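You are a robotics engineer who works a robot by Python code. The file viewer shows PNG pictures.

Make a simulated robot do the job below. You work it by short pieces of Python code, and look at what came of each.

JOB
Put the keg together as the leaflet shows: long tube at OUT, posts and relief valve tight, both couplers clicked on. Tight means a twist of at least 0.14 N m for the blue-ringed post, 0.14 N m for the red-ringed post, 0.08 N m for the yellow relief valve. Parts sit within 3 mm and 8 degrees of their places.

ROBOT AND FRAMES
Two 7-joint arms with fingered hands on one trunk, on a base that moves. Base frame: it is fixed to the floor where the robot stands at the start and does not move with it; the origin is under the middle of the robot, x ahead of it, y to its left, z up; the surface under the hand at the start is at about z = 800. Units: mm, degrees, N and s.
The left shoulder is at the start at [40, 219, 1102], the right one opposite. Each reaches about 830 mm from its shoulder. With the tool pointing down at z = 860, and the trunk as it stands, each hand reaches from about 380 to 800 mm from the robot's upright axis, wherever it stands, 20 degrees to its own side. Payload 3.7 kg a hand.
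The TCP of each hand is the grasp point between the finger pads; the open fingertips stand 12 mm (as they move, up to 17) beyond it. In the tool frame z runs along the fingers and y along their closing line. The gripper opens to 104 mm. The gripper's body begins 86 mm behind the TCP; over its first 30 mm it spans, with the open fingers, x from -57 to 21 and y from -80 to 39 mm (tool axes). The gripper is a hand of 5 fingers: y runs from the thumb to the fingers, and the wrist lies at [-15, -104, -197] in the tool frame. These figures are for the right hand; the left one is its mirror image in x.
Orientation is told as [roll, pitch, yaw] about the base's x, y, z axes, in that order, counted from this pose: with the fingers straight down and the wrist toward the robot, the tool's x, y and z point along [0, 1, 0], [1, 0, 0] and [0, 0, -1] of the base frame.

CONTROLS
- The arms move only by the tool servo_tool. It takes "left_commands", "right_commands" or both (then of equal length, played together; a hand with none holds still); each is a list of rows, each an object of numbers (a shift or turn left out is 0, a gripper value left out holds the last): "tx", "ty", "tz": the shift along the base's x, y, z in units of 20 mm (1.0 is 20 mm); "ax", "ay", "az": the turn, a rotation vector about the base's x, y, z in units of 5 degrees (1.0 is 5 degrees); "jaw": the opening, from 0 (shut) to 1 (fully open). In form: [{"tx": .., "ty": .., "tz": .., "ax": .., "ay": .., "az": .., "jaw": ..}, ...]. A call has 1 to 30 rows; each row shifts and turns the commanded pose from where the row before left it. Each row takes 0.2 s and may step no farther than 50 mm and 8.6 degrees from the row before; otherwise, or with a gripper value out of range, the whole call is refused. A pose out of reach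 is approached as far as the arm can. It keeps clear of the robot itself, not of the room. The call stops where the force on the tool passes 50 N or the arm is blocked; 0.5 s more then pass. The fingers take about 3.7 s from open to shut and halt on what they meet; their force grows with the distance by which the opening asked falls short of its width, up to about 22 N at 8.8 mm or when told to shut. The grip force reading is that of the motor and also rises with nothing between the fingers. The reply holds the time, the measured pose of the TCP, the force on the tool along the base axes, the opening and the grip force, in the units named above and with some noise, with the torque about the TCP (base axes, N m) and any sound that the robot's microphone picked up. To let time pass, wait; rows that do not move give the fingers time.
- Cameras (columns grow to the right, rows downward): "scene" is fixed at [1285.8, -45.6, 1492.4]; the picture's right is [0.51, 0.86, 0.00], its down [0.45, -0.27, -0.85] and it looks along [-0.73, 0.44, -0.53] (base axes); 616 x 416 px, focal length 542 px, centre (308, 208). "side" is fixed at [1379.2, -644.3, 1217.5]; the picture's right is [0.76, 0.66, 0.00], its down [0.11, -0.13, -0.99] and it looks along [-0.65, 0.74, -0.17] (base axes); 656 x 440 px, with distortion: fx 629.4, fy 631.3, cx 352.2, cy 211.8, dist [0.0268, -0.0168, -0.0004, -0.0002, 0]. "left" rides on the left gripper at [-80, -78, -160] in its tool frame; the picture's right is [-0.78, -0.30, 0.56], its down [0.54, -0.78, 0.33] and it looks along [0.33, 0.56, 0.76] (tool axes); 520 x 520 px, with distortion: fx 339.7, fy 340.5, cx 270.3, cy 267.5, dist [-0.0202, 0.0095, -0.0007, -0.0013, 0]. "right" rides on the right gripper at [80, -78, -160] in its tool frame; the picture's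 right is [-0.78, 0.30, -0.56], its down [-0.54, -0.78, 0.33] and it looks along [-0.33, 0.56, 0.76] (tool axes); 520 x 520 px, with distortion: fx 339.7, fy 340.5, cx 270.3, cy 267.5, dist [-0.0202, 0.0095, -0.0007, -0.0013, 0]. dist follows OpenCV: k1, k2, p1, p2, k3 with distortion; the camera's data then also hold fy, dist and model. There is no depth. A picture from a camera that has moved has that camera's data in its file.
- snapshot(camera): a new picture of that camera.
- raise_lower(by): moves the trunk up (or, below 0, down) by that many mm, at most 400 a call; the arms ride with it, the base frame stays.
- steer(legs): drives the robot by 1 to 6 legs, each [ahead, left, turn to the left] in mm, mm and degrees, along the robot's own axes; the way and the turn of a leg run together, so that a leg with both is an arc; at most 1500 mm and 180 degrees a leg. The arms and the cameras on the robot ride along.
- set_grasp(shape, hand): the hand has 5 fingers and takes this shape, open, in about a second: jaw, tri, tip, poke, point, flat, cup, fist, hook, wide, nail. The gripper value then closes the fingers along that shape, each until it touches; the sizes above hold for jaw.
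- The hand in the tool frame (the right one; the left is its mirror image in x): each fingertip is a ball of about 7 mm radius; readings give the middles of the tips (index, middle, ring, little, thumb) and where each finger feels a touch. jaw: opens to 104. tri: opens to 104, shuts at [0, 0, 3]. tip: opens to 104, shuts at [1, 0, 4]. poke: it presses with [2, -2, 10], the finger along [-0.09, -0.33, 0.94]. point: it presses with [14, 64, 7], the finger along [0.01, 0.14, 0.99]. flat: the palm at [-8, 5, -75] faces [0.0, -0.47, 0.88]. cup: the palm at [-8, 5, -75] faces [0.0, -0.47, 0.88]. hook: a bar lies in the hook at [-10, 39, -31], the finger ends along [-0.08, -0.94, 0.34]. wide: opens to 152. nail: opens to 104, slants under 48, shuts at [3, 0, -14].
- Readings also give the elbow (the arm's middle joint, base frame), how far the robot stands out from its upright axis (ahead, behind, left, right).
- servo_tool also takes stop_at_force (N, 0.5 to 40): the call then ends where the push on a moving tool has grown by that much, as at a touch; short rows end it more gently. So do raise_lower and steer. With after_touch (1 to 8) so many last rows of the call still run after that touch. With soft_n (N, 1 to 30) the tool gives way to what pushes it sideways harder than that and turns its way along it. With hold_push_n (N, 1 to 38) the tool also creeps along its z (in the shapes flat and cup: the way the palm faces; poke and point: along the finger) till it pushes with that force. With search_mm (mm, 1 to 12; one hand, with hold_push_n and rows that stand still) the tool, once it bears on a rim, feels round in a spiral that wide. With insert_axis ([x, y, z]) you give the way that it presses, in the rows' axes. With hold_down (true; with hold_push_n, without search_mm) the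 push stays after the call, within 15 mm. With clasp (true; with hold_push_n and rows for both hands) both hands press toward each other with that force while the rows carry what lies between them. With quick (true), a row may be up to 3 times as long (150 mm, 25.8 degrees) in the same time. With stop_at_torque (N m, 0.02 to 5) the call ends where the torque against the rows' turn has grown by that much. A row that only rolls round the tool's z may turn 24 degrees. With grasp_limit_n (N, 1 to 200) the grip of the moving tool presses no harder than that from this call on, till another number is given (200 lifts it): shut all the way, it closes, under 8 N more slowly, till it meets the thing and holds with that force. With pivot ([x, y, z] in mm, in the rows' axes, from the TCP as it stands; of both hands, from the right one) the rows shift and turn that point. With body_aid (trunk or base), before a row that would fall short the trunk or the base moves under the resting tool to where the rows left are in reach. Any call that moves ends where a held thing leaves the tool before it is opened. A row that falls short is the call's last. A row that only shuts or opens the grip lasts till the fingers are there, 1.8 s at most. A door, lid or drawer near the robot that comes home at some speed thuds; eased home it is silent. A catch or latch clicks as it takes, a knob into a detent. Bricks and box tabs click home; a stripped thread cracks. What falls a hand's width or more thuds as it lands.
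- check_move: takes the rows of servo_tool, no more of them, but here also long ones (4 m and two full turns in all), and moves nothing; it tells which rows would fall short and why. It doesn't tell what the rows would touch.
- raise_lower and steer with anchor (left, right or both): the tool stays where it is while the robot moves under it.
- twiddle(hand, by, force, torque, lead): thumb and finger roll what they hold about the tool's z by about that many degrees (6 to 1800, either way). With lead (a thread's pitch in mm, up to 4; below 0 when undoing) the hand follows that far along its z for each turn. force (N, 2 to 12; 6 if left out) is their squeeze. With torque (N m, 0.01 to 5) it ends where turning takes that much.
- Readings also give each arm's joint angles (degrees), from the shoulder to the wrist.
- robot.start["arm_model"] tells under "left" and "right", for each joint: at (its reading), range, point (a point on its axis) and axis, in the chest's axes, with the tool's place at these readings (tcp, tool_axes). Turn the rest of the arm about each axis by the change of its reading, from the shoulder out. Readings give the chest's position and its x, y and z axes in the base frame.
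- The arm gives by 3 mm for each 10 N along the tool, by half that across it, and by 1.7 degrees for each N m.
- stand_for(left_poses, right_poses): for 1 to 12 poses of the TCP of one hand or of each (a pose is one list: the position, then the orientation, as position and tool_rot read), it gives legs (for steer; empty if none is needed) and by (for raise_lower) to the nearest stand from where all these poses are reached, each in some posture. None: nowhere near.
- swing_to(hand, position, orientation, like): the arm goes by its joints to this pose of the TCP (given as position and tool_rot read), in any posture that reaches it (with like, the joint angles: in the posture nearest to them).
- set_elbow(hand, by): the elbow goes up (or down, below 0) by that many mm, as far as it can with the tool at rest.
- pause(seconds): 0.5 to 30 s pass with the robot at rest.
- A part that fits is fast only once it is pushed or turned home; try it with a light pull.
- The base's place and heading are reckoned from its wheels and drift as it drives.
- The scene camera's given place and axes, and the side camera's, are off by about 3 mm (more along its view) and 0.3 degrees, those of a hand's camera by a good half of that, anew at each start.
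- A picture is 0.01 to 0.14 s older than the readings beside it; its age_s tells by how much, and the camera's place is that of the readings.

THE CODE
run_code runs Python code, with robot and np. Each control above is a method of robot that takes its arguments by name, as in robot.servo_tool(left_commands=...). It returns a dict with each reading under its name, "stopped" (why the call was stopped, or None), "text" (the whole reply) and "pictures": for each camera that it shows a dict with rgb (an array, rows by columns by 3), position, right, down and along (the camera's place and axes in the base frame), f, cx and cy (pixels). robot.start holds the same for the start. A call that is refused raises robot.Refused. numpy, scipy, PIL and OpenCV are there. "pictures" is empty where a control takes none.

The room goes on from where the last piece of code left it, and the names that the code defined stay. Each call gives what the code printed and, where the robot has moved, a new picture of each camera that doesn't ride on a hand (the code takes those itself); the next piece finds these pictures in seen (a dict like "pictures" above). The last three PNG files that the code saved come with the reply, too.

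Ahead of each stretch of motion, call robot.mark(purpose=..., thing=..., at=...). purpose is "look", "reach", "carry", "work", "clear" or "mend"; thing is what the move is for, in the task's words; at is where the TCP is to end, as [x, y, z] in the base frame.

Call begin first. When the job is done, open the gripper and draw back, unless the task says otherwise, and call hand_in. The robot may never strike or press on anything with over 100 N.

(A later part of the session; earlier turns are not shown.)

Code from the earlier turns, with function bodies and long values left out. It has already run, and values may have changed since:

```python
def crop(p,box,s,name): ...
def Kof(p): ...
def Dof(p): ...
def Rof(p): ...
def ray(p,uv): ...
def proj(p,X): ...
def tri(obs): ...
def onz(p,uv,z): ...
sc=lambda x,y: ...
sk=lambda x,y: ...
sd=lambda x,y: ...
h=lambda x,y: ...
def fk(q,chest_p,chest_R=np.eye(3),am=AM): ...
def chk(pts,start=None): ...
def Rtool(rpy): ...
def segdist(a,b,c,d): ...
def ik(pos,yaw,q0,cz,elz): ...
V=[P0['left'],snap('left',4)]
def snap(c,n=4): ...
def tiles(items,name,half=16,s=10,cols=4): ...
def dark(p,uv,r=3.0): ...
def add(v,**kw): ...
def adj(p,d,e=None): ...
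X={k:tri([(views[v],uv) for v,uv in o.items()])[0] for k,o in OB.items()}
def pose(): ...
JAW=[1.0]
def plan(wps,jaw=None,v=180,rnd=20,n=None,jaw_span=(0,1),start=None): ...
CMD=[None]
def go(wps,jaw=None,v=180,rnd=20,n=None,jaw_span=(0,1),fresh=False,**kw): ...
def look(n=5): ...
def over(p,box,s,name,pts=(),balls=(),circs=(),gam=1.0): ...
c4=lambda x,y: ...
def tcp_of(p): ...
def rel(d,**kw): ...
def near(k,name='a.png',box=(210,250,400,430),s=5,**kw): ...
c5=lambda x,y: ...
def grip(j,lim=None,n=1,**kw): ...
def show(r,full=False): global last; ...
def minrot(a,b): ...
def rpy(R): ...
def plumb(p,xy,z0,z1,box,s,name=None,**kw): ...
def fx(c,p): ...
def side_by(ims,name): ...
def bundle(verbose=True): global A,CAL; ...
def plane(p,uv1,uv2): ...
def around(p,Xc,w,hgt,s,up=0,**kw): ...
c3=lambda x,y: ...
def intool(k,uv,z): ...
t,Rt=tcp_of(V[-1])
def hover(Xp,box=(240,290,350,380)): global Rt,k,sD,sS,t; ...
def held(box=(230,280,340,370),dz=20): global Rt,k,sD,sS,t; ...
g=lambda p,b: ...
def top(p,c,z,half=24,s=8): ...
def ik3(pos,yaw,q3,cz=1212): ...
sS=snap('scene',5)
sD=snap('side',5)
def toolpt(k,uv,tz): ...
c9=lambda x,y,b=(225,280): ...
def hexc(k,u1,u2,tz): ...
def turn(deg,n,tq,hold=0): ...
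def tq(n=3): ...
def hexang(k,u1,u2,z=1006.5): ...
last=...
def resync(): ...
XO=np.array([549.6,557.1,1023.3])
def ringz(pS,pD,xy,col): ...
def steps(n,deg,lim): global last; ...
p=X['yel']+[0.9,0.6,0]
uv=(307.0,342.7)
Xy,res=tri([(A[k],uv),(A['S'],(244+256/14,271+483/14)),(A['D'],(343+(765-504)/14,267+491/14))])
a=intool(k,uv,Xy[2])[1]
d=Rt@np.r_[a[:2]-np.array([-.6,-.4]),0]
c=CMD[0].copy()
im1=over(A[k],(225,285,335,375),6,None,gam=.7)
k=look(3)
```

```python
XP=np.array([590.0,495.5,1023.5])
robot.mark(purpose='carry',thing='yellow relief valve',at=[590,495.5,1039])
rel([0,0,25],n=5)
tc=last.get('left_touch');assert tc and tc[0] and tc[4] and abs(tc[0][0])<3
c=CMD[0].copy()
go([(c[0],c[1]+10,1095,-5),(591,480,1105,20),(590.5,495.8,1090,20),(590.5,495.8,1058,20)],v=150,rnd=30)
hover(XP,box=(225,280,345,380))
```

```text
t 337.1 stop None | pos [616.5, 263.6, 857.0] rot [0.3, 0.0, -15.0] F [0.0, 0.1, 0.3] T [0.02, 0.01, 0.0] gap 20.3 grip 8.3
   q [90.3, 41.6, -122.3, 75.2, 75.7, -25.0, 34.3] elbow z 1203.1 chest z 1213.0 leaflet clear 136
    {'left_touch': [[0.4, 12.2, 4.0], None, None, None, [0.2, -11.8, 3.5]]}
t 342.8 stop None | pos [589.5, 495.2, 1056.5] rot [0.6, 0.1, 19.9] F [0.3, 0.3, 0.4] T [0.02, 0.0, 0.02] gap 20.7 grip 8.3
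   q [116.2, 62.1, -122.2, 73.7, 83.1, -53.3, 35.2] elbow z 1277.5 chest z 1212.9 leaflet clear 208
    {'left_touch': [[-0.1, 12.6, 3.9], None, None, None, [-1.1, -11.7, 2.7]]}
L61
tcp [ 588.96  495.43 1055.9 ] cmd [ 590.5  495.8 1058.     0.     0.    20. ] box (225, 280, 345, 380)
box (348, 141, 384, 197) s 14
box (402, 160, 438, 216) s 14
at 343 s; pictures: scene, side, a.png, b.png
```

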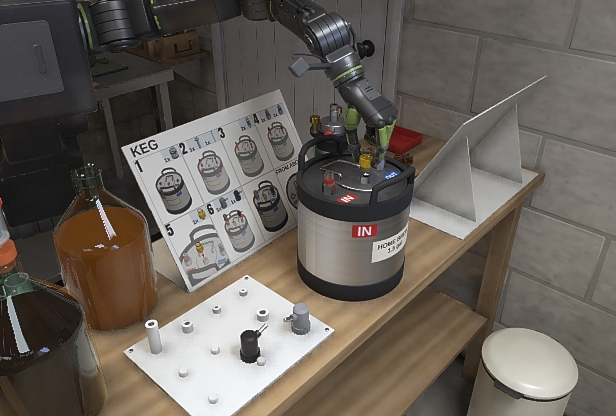

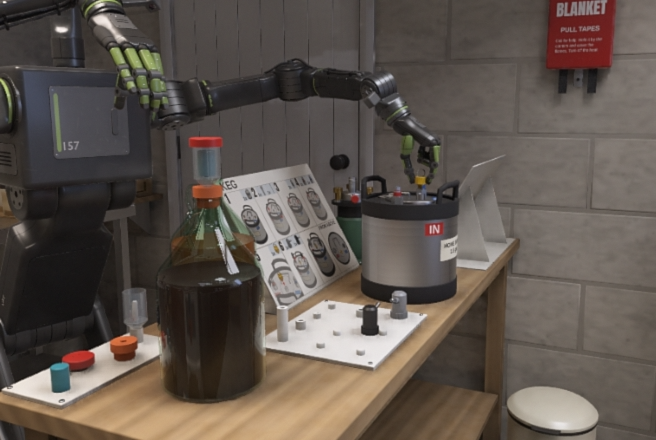

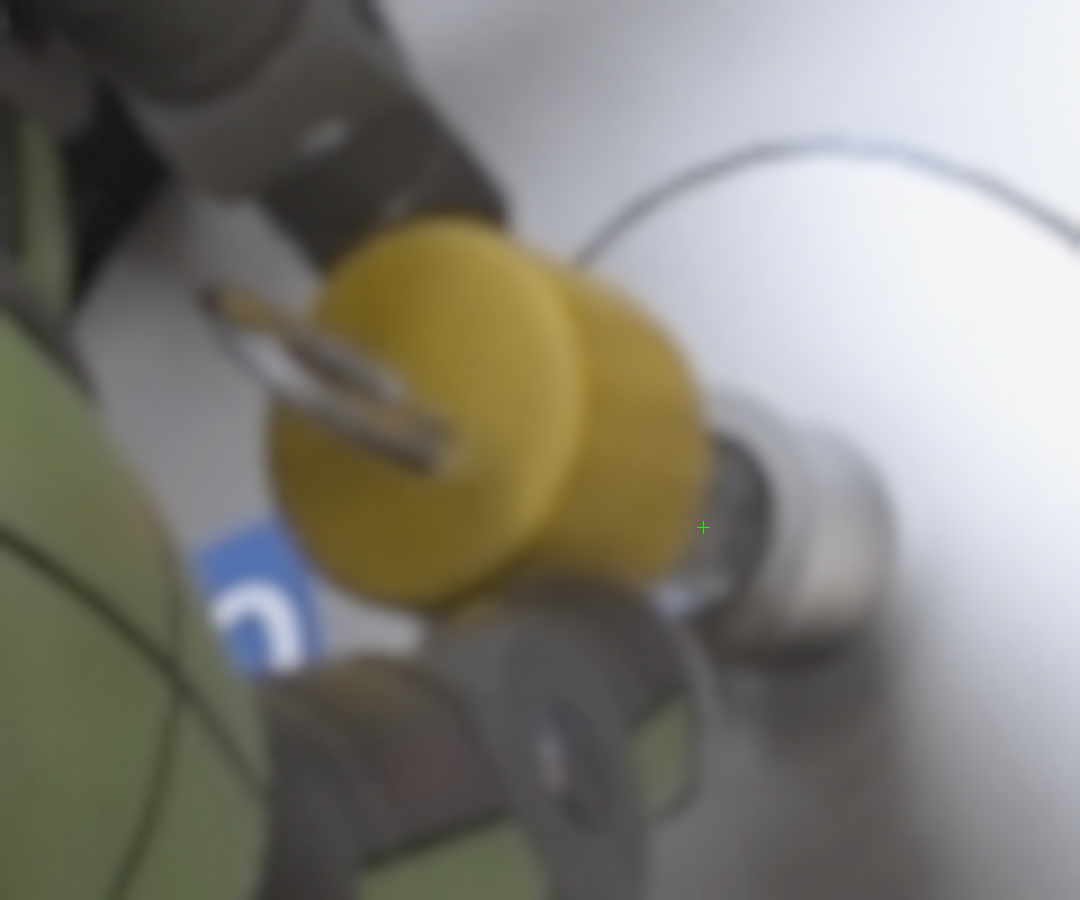

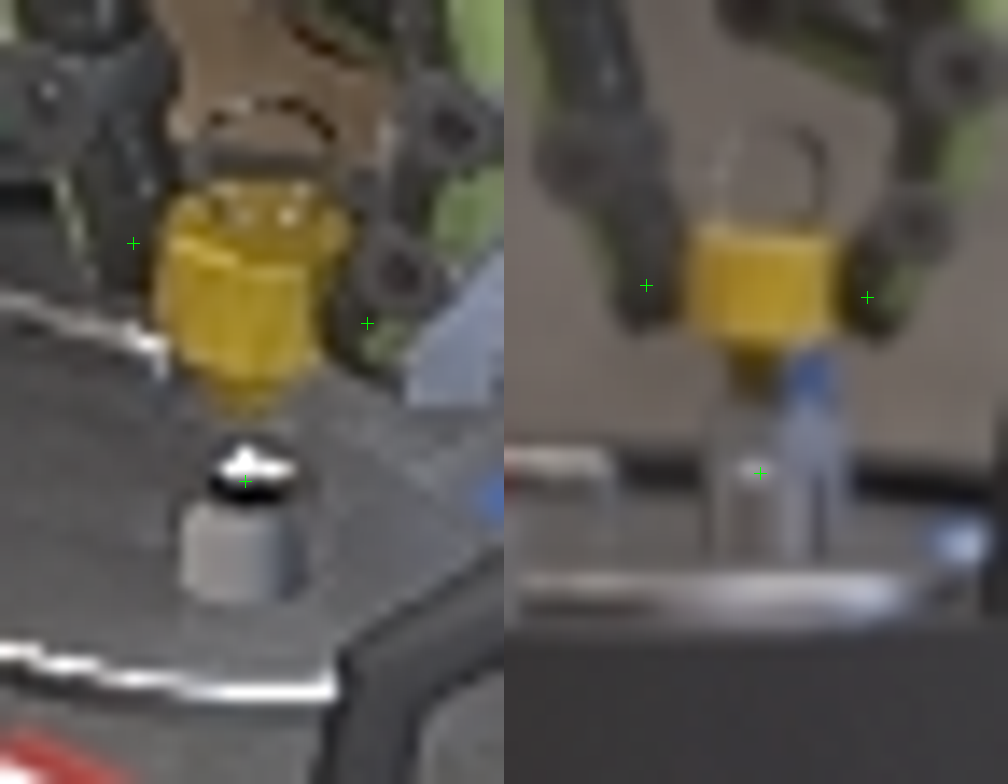

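```python
a=toolpt(k,c9(697,515),33);b=toolpt(k,c9(425,412),-4.3);print(a,b,Rt@(a-b))
rel([0.9,1.1,-8],n=4)
hover(XP,box=(225,280,345,380))
```

```text
[-0.14  2.38 33.  ] [-1.21  1.71 -4.3 ] [  0.09   1.46 -37.3 ]
t 343.9 stop None | pos [591.4, 498.0, 1048.1] rot [0.6, 0.1, 19.9] F [-0.1, 0.8, -0.7] T [-0.01, 0.03, -0.01] gap 20.7 grip 7.7
   q [115.0, 61.9, -122.2, 73.2, 83.0, -52.4, 35.2] elbow z 1273.5 chest z 1212.9 leaflet clear 204
    {'left_touch': [[-1.5, 11.9, 4.0], None, None, None, [-0.5, -12.6, 2.7]]}
L62
tcp [ 590.78  498.05 1048.54] cmd [ 591.4  496.9 1050.     0.     0.    20. ] box (225, 280, 345, 380)
box (348, 141, 384, 197) s 14
box (402, 160, 438, 216) s 14
at 344 s; pictures: scene, side, a.png, b.png
```

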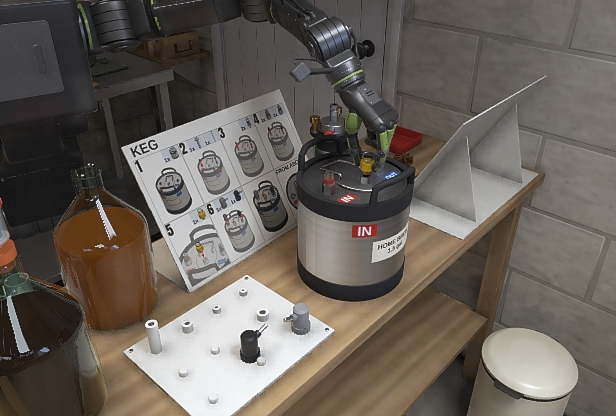

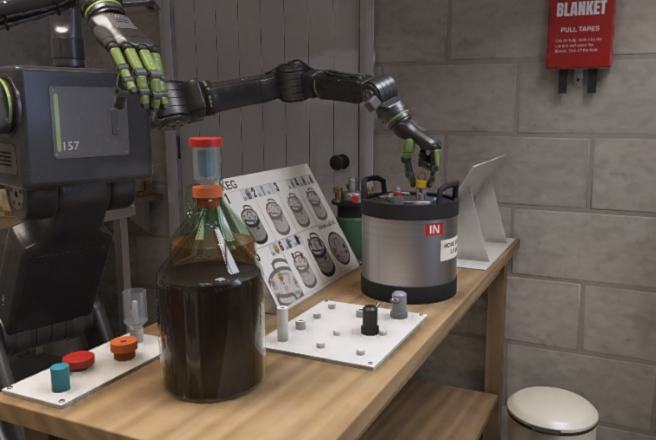

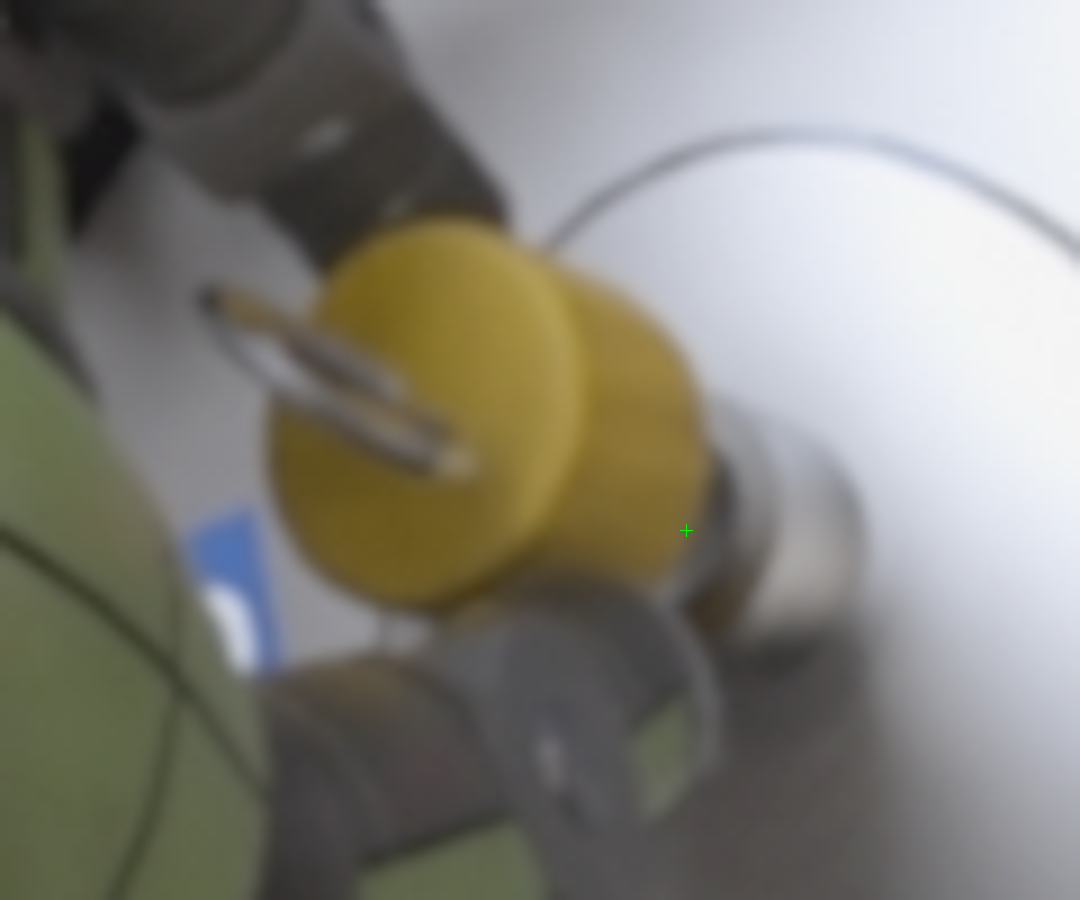

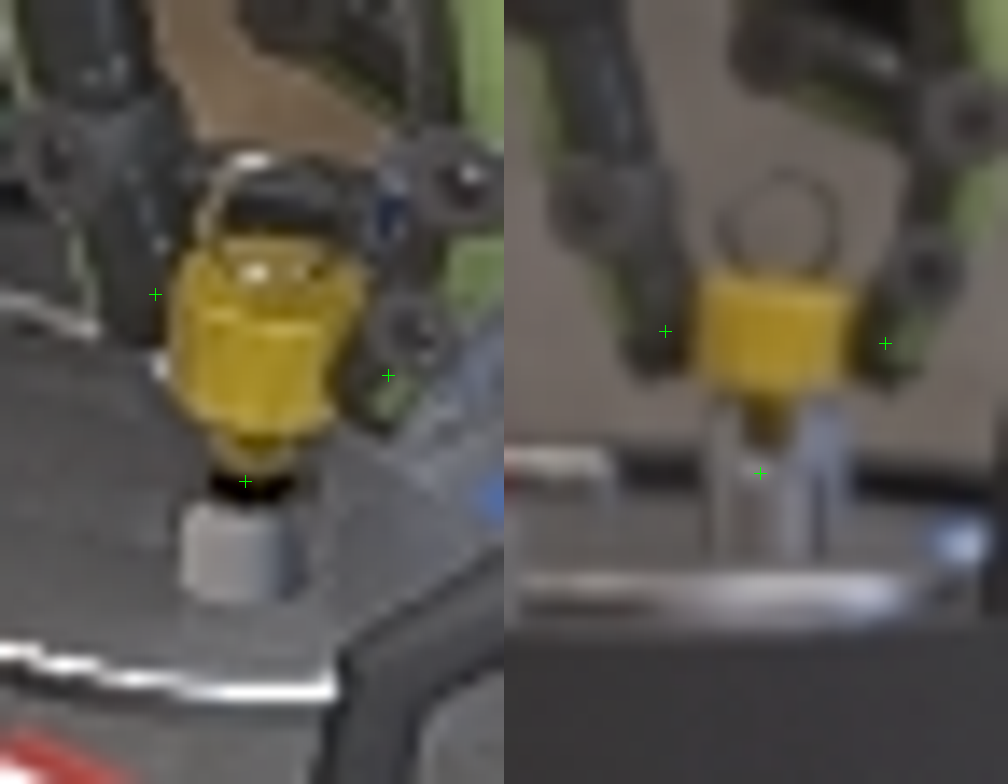

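```python
c=CMD[0].copy()
go([(c[0]-.5,c[1]-.2,c[2]-1.5,20),(c[0]-.5,c[1]-.2,c[2]-11.5,20)],n=11,rnd=1,stop_at_force=2.0)
hover(XP,box=(225,280,345,380))
```

```text
t 346.7 stop stopped in row 11 (left hand): the force on the tool changed by as much as was asked; the commanded pose now lies on the row's line, as far along as the tool got | pos [590.5, 497.6, 1037.2] rot [0.6, 0.1, 19.9] F [-0.3, 1.9, -1.6] T [0.03, -0.03, 0.01] gap 20.7 grip 8.6
   q [113.9, 62.2, -122.3, 73.9, 82.0, -51.2, 36.3] elbow z 1270.5 chest z 1212.9 leaflet clear 199
    {'left_touch': [[-1.4, 11.8, 4.1], None, None, None, [0.0, -12.4, 2.9]], 'stopped in row 11 (left hand)': "the force on the tool changed by as much as was asked; the commanded pose now lies on the row's line, as far along as the tool got"}
L63
tcp [ 590.44  497.5  1036.41] cmd None box (225, 280, 345, 380)
box (348, 141, 384, 197) s 14
box (402, 160, 438, 216) s 14
at 347 s; pictures: scene, side, a.png, b.png
```

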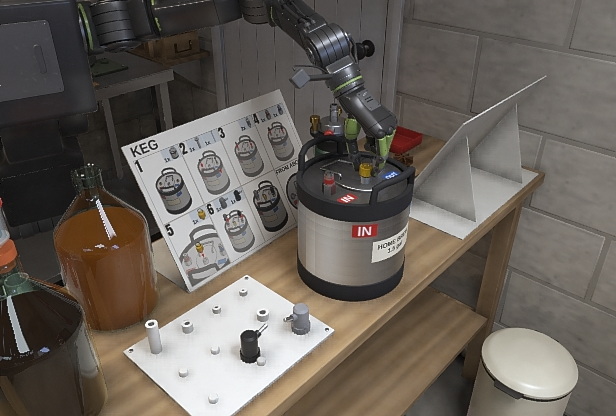

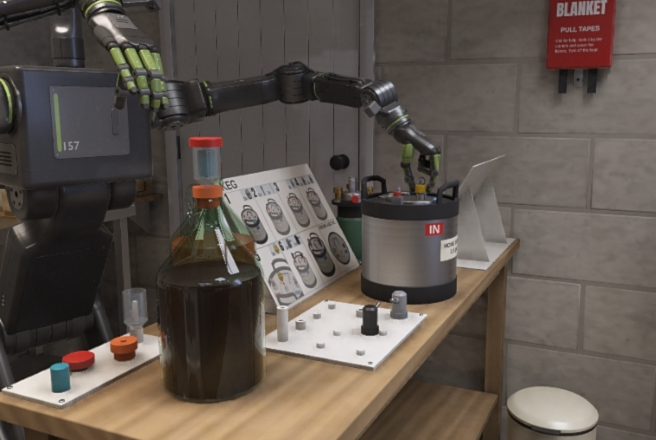

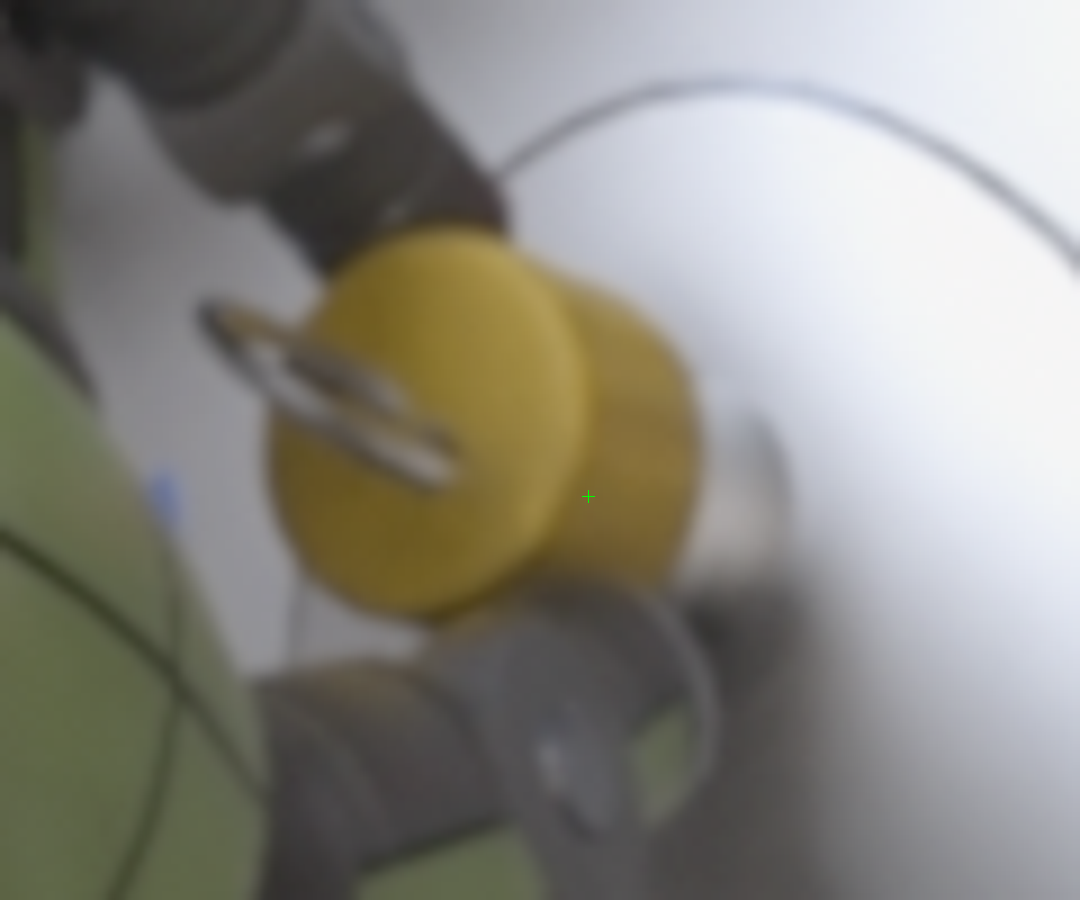

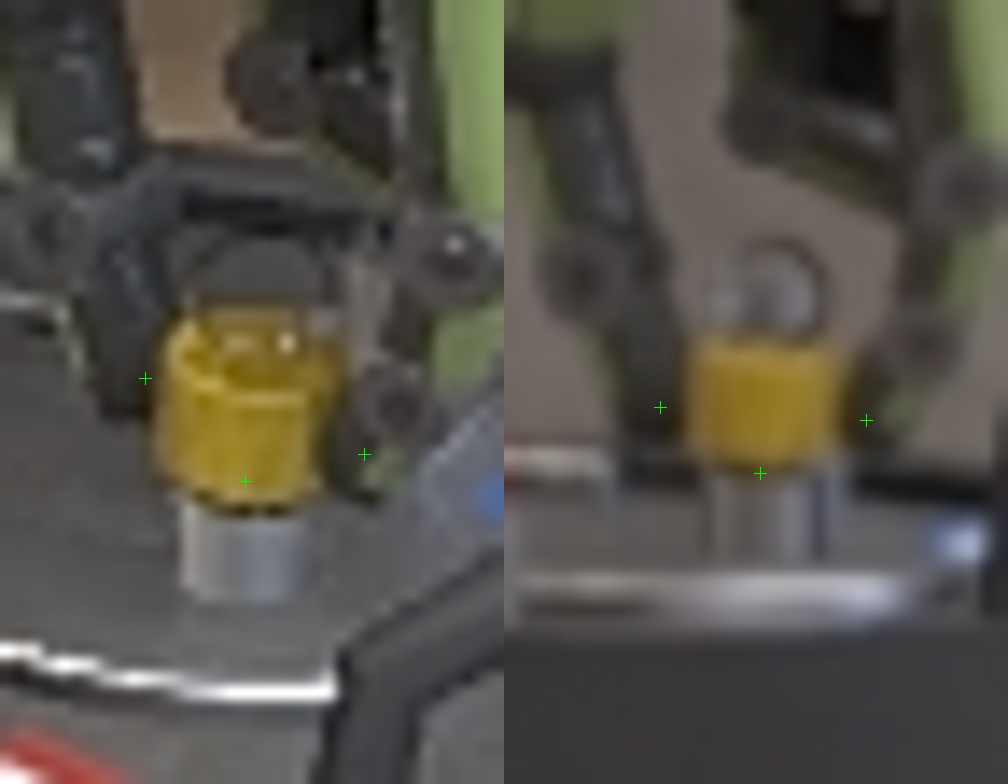

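```python
def yelz(pS,pD):
    out=[]
    for c,p in (('S',pS),('D',pD)):
        a=fx(c,p);u=proj(a,(590.5,496.5,1032))[0];x0,y0=int(u[0])-3,int(u[1])-10
        w=p['rgb'][y0:y0+21,x0:x0+7].astype(float);w=(w[...,0]-w[...,2]);w=np.clip(w-0.25*w.max(),0,0.35*w.max())
        y=(w.sum(1)@(np.arange(21)+y0+.5))/w.sum();dy=proj(a,(590.5,496.5,1031))[0][1]-u[1];out.append(1032-(y-u[1])/dy)
    return np.array(out)
print(yelz(sS,sD))
robot.mark(purpose='work',thing='yellow relief valve',at=[590.5,497.5,1034.5])
r=robot.twiddle(hand='left',by=400,force=6,torque=0.1,lead=1.5);show(r);CMD[0]=None
hover(XP,box=(225,280,345,380));print(yelz(sS,sD))
```

```text
[1033.74 1034.63]
t 371.1 stop None | pos [590.4, 498.2, 1036.2] rot [0.6, 0.1, 19.9] F [-0.2, -1.0, 0.0] T [0.0, -0.01, -0.02] gap 27.4 grip 0.0
   q [113.7, 62.2, -122.2, 73.8, 82.0, -51.0, 36.2] elbow z 1270.0 chest z 1212.9 leaflet clear 199
    {'fingers rolled': 400.0, 'strokes': 12}
L64
tcp [ 589.59  497.18 1036.63] cmd None box (225, 280, 345, 380)
box (348, 141, 384, 197) s 14
box (402, 160, 438, 216) s 14
[1031.61 1033.25]
at 371 s; pictures: scene, side, a.png, b.png
```

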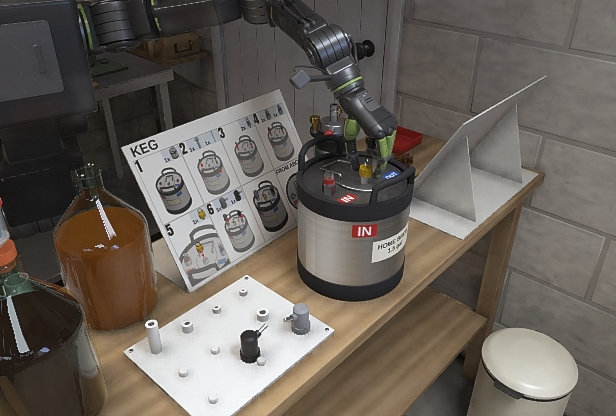

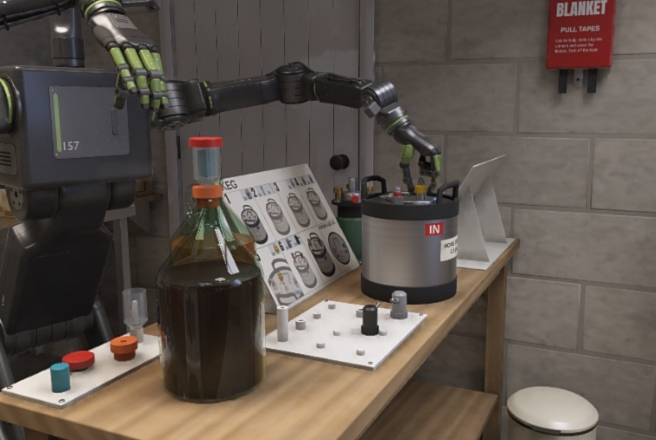

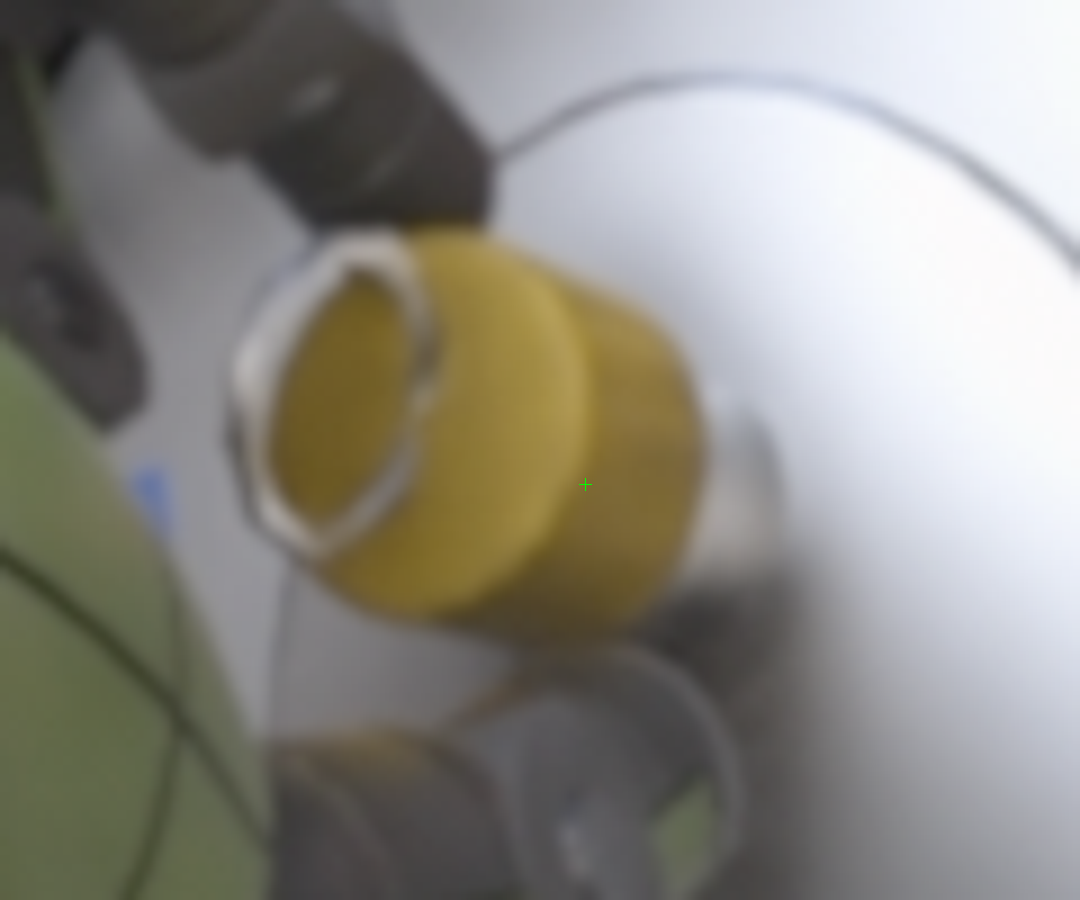

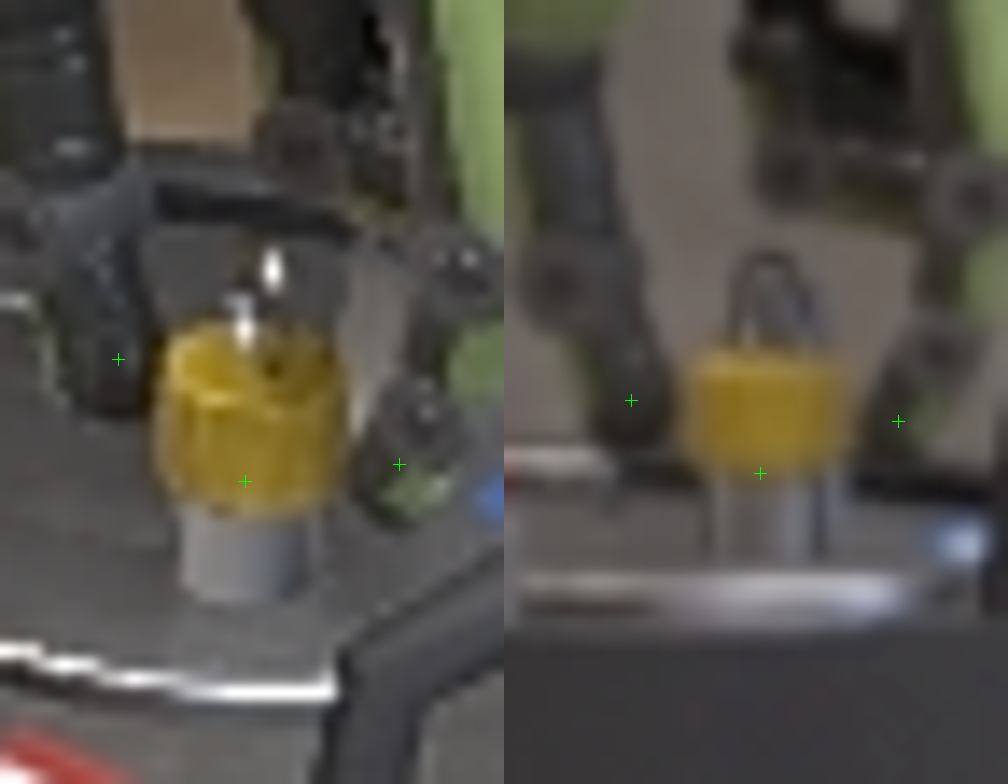

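```python
r=robot.twiddle(hand='left',by=66,force=6,torque=0.1,lead=1.5);show(r)
hover(XP,box=(225,280,345,380));print(yelz(sS,sD))
```

```text
t 381.9 stop None | pos [590.4, 498.1, 1036.1] rot [0.6, 0.1, 19.9] F [0.2, -0.5, -0.4] T [0.02, 0.0, 0.0] gap 24.5 grip 0.1
   q [113.7, 62.2, -122.2, 73.8, 82.1, -51.0, 36.2] elbow z 1270.0 chest z 1212.9 leaflet clear 199
    {'left_mean force': [1.29, 0.43, 0.27], 'fingers rolled': 67.0, 'strokes': 4}
L65
tcp [ 589.57  497.16 1036.49] cmd None box (225, 280, 345, 380)
box (348, 141, 384, 197) s 14
box (402, 160, 438, 216) s 14
[1031.94 1032.82]
at 382 s; pictures: scene, side, a.png, b.png
```

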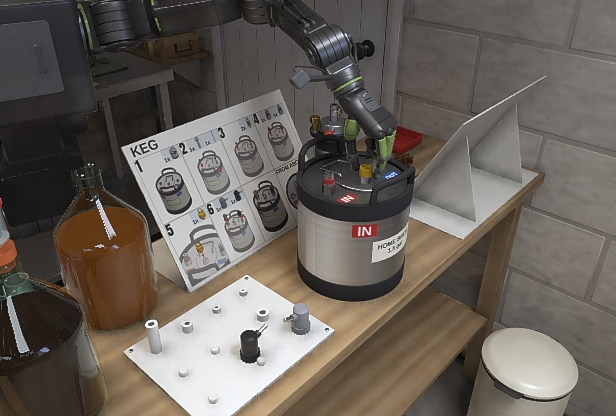

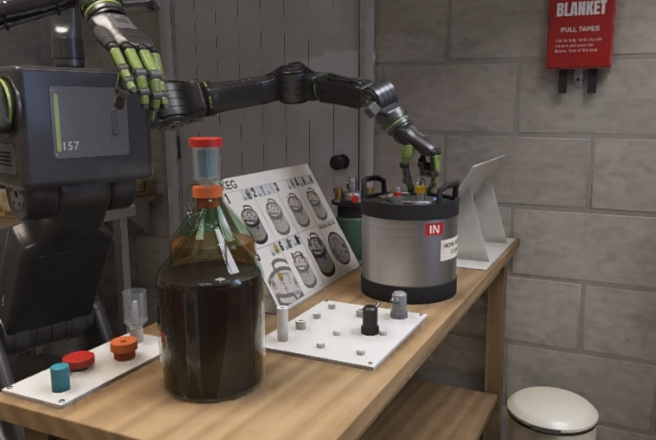

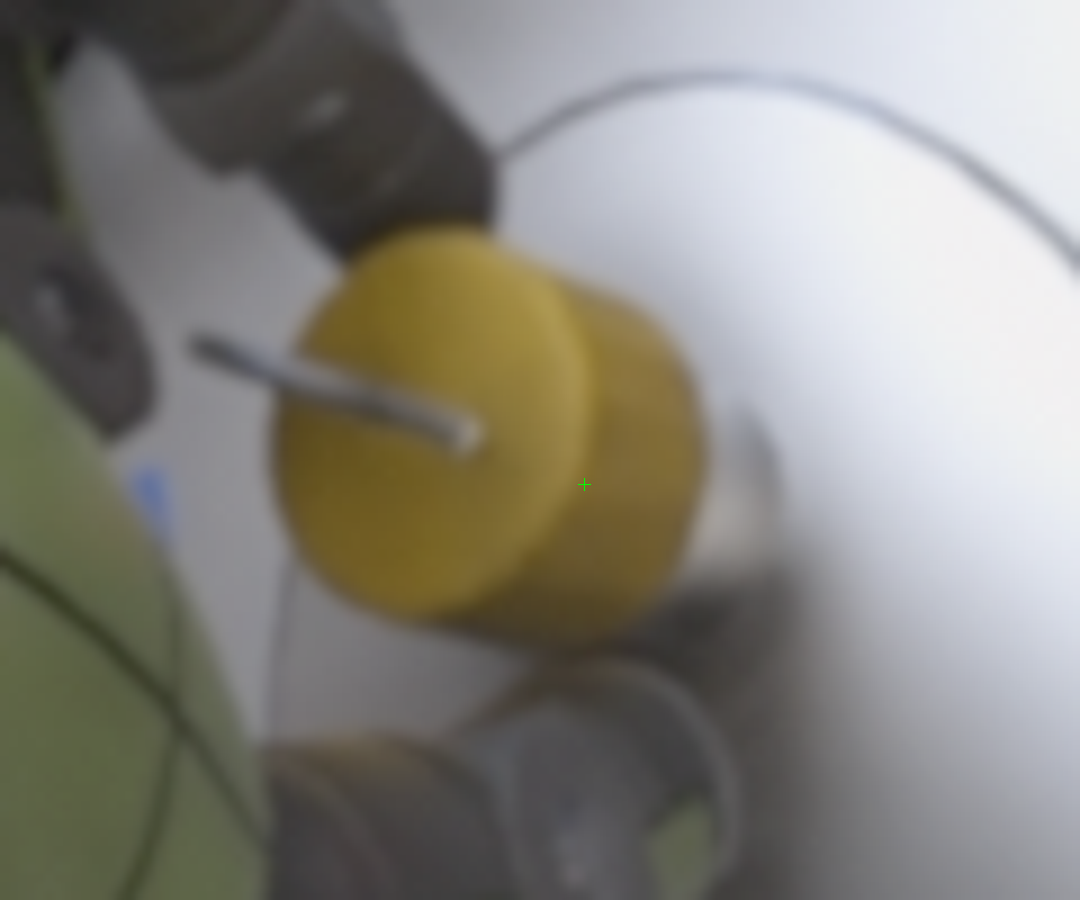

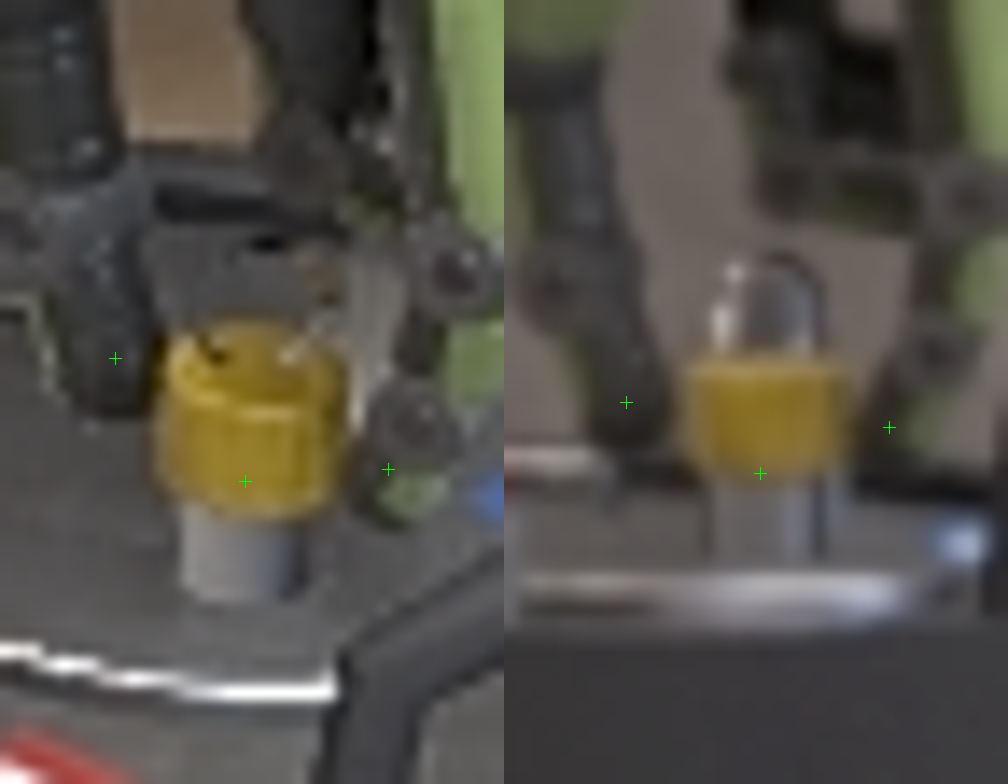

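```python
r=robot.servo_tool(left_commands=[dict(jaw=0.0)]*7,grasp_limit_n=20);JAW[0]=0;show(r)
steps(9,4,0.115)
tq(4)
k=look(3);near(k,box=(225,280,345,380),s=9)
```

```text
t 384.2 stop None | pos [591.0, 498.6, 1036.9] rot [0.6, 0.0, 19.9] F [-0.5, 2.2, -0.3] T [0.03, -0.01, 0.0] gap 17.1 grip 20.5
   q [113.7, 62.3, -122.3, 73.8, 81.9, -51.0, 36.3] elbow z 1270.0 chest z 1212.8 leaflet clear 198
    {'left_mean force': [0.16, 1.36, 0.0], 'left_touch': [[-3.7, 11.2, 4.8], None, None, None, [-0.1, -12.1, 3.4]]}
16.4 T 0.01 [1.0, 3.9, 1.2] thumb -0.7 20.3 {'left_touch': [[-3.1, 12.2, 3.1], None, None, None, [-1.1, -11.9, 3.2]]}
12.1 T 0.04 [-0.8, 4.0, 0.3] thumb -3.9 20.2 {'left_touch': [[-2.7, 11.7, 4.1], None, None, None, [-2.5, -12.0, 3.2]]}
8.2 T 0.02 [0.6, 4.4, 0.3] thumb -3.9 19.6 {'left_touch': [[-3.1, 11.5, 3.6], None, None, None, [-2.8, -12.1, 2.9]]}
4.4 T -0.02 [2.2, 4.2, 0.3] thumb -3.9 19.7 {'left_touch': [[-2.8, 12.6, 4.4], None, None, None, [-3.2, -12.3, 2.6]]}
Tz [0.05, 0.02, 0.04, 0.02] 0.0325 [1.06, 4.02, -0.06] 20.0
L66
at 390 s; pictures: scene, side, a.png
```

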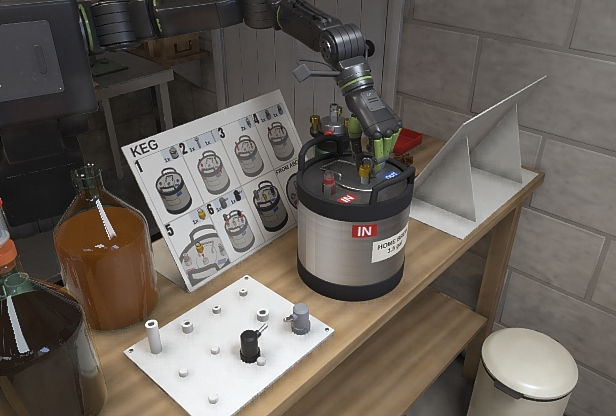

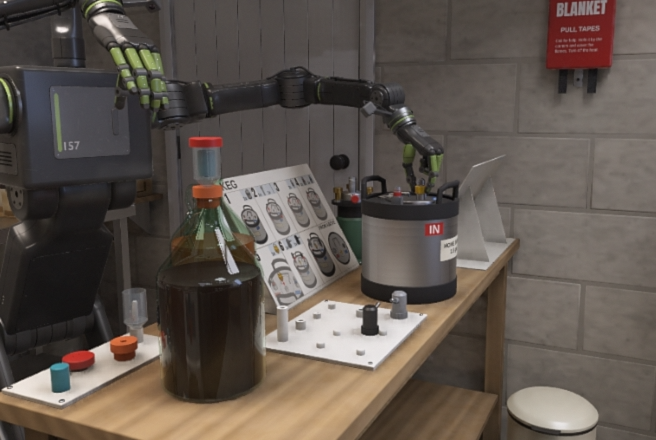

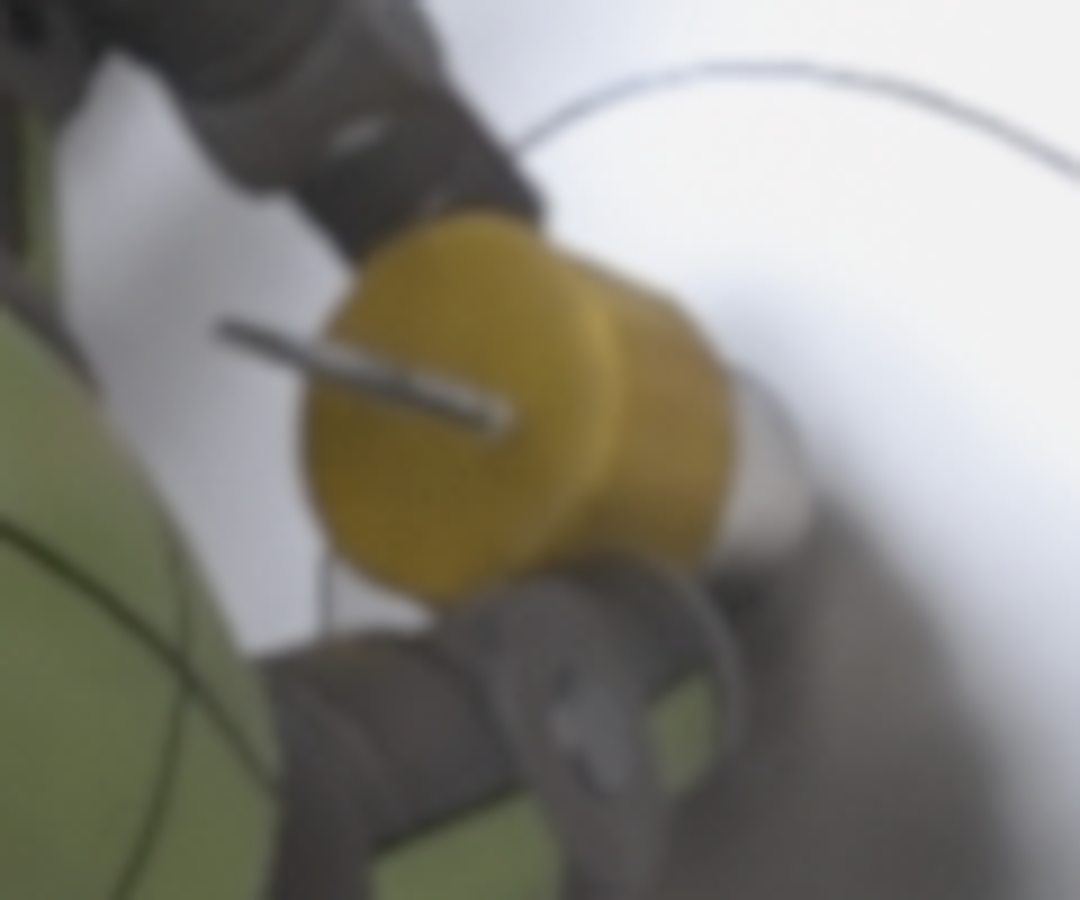

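```python
def steps(n,deg,lim):
    global last
    F=np.array(last['left_ft_force'][:2])
    for i in range(n):
        d=F*0.15 if np.linalg.norm(F)>2 else np.zeros(2)
        r=robot.servo_tool(left_commands=[dict(az=-deg/15,tx=float(d[0]/60),ty=float(d[1]/60))]*3);last=r;F=np.array(r['left_ft_force'][:2])
        print(r['left_tool_rot'][2],'T',r['left_ft_torque'][2],r['left_ft_force'],'tips',r['left_fingertips'][0][0],r['left_fingertips'][4][0],r['left_grasp_force'],{k:v for k,v in r.items() if k not in robot.start and 'right' not in k and 'allow' not in k})
        if r['left_ft_torque'][2]>=lim or np.linalg.norm(F)>5.5: break
steps(8,4,0.115)
tq(3)
k=look(3);near(k,box=(225,280,345,380),s=9)
```

```text
0.4 T 0.03 [0.2, 4.0, 0.7] tips -2.5 -3.9 20.0 {'left_touch': [[-3.0, 11.6, 3.4], None, None, None, [-3.0, -12.7, 3.2]]}
-4.0 T 0.04 [0.8, 2.9, -0.7] tips -2.5 -3.9 20.0 {'left_touch': [[-2.8, 11.8, 4.2], None, None, None, [-3.2, -12.7, 2.4]]}
-7.8 T 0.04 [1.5, 3.0, -0.4] tips -2.5 -3.8 20.1 {'left_touch': [[-3.1, 12.2, 4.3], None, None, None, [-2.6, -12.3, 2.9]]}
-11.8 T -0.03 [0.8, 1.6, 0.8] tips 0.4 -3.8 20.9 {'left_touch': [[-1.2, 11.9, 4.2], None, None, None, [-2.9, -12.2, 3.1]]}
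-15.9 T 0.01 [3.5, 2.2, -0.3] tips -0.1 -3.2 20.4 {'left_touch': [[-1.5, 12.3, 4.3], None, None, None, [-3.2, -12.1, 2.6]]}
-19.8 T -0.01 [-1.0, -1.7, 0.4] tips -0.2 -3.2 20.1 {'left_touch': [[-1.0, 11.8, 3.6], None, None, None, [-1.6, -12.3, 3.2]]}
-24.0 T 0.01 [-0.4, -3.1, -1.0] tips -2.9 0.3 19.8 {'left_touch': [[-2.3, 10.6, 4.1], None, None, None, [-1.0, -12.2, 3.3]]}
-27.8 T 0.03 [0.0, -2.7, -1.1] tips -2.9 1.4 19.6 {'left_touch': [[-2.9, 10.3, 4.1], None, None, None, [0.7, -11.9, 3.1]]}
Tz [0.0, 0.0, -0.04] -0.013333333333333334 [0.27, -2.32, 0.01] 20.2
L67
at 399 s; pictures: scene, side, a.png
```

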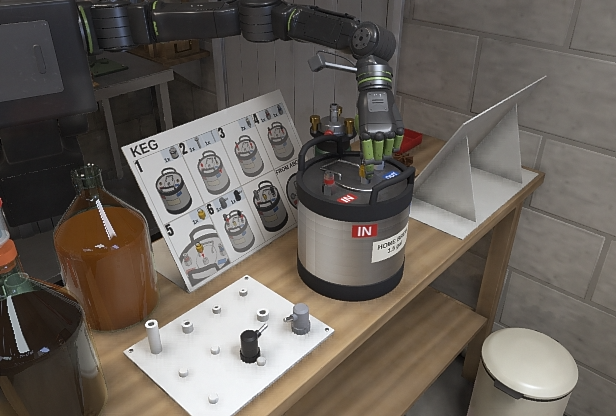

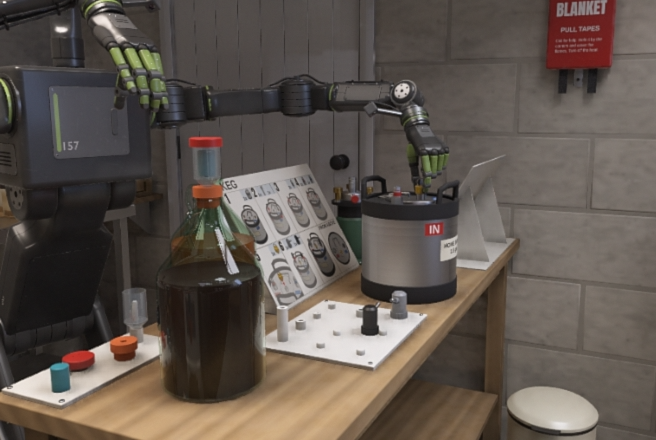

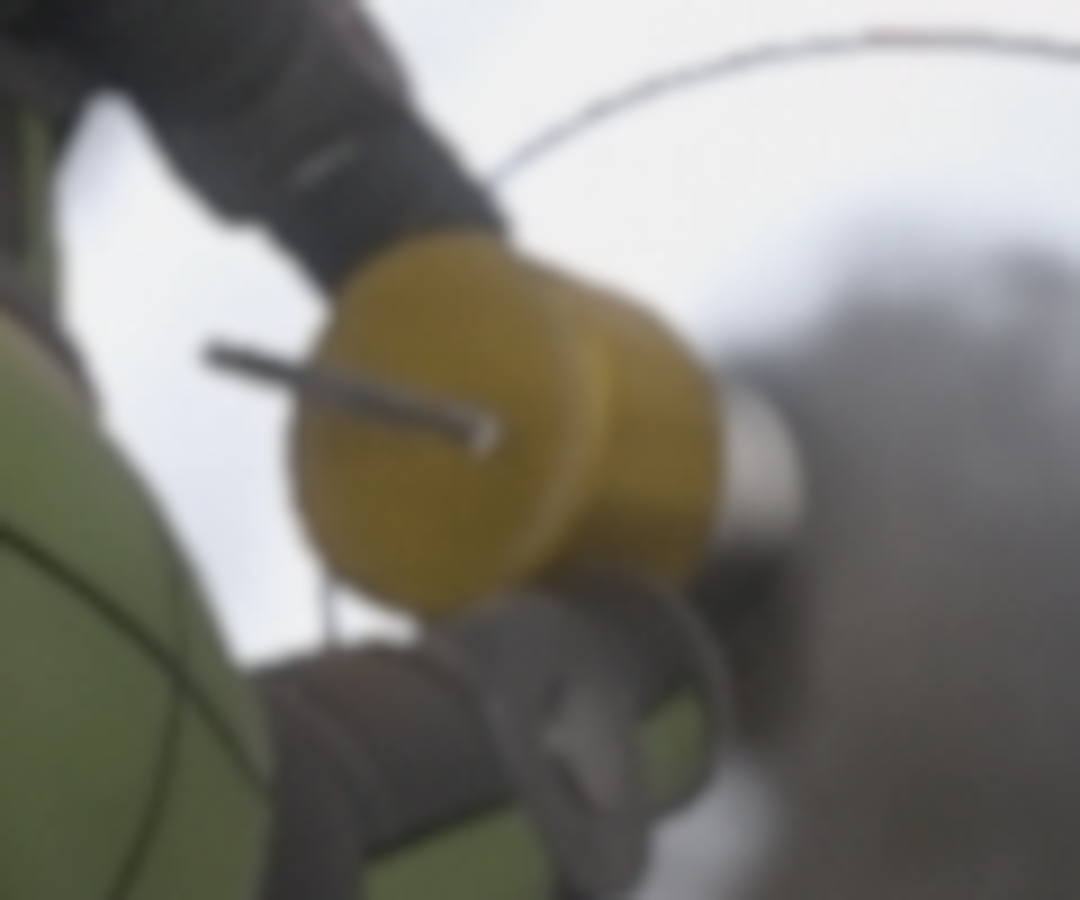

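```python
t,Rt=tcp_of(V[-1]);a=toolpt(k,c9(447,425),-3.8);print(a,toolpt('L65',c9(432,422),-4))
R15=Rtool([0,0,15]);d=Rt@np.r_[a[:2],0]-R15@np.array([-.6,0.3,0]);print(d)
dy=15-pose()[1][2]
rows=[dict(jaw=0.3)]+[dict(az=dy/5/8,tx=float(d[0]/160),ty=float(d[1]/160),tz=-0.5/160)]*8
show(robot.servo_tool(left_commands=rows));JAW[0]=.3
k=look(3);im1=over(A[k],(235,285,325,375),6,None,gam=.7);print(yelz(snap('scene'),snap('side')))
r=robot.twiddle(hand='left',by=200,force=6,torque=0.1,lead=1.2);show(r)
hover(XP,box=(225,280,345,380));print(yelz(sS,sD))
side_by([im1,over(A[k],(235,285,325,375),6,None,gam=.7)],'a.png')
```

```text
[-2.09  0.4  -3.8 ] [-1.29  1.03 -4.  ]
[-1.06 -1.54 -0.02]
t 401.9 stop None | pos [589.7, 496.5, 1034.5] rot [0.5, 0.1, 14.9] F [0.1, 0.3, 0.6] T [-0.01, -0.02, 0.02] gap 31.6 grip 0.0
   q [113.1, 62.7, -121.7, 72.6, 85.9, -49.2, 28.4] elbow z 1269.0 chest z 1213.2 leaflet clear 197
L68
[1031.09 1032.21]
t 418.8 stop None | pos [589.3, 496.9, 1034.3] rot [0.4, 0.2, 15.0] F [0.5, -0.5, -0.2] T [0.01, 0.0, -0.05] gap 28.2 grip 0.0
   q [113.0, 62.8, -121.6, 72.6, 86.0, -49.2, 28.4] elbow z 1269.0 chest z 1213.2 leaflet clear 197
    {'left_mean force': [0.84, -0.01, -0.01], 'fingers rolled': 199.0, 'strokes': 7}
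L69
tcp [ 590.19  497.56 1033.83] cmd None box (225, 280, 345, 380)
box (348, 141, 384, 197) s 14
box (402, 160, 438, 216) s 14
[1031.24 1031.31]
at 419 s; pictures: scene, side, b.png, a.png
```

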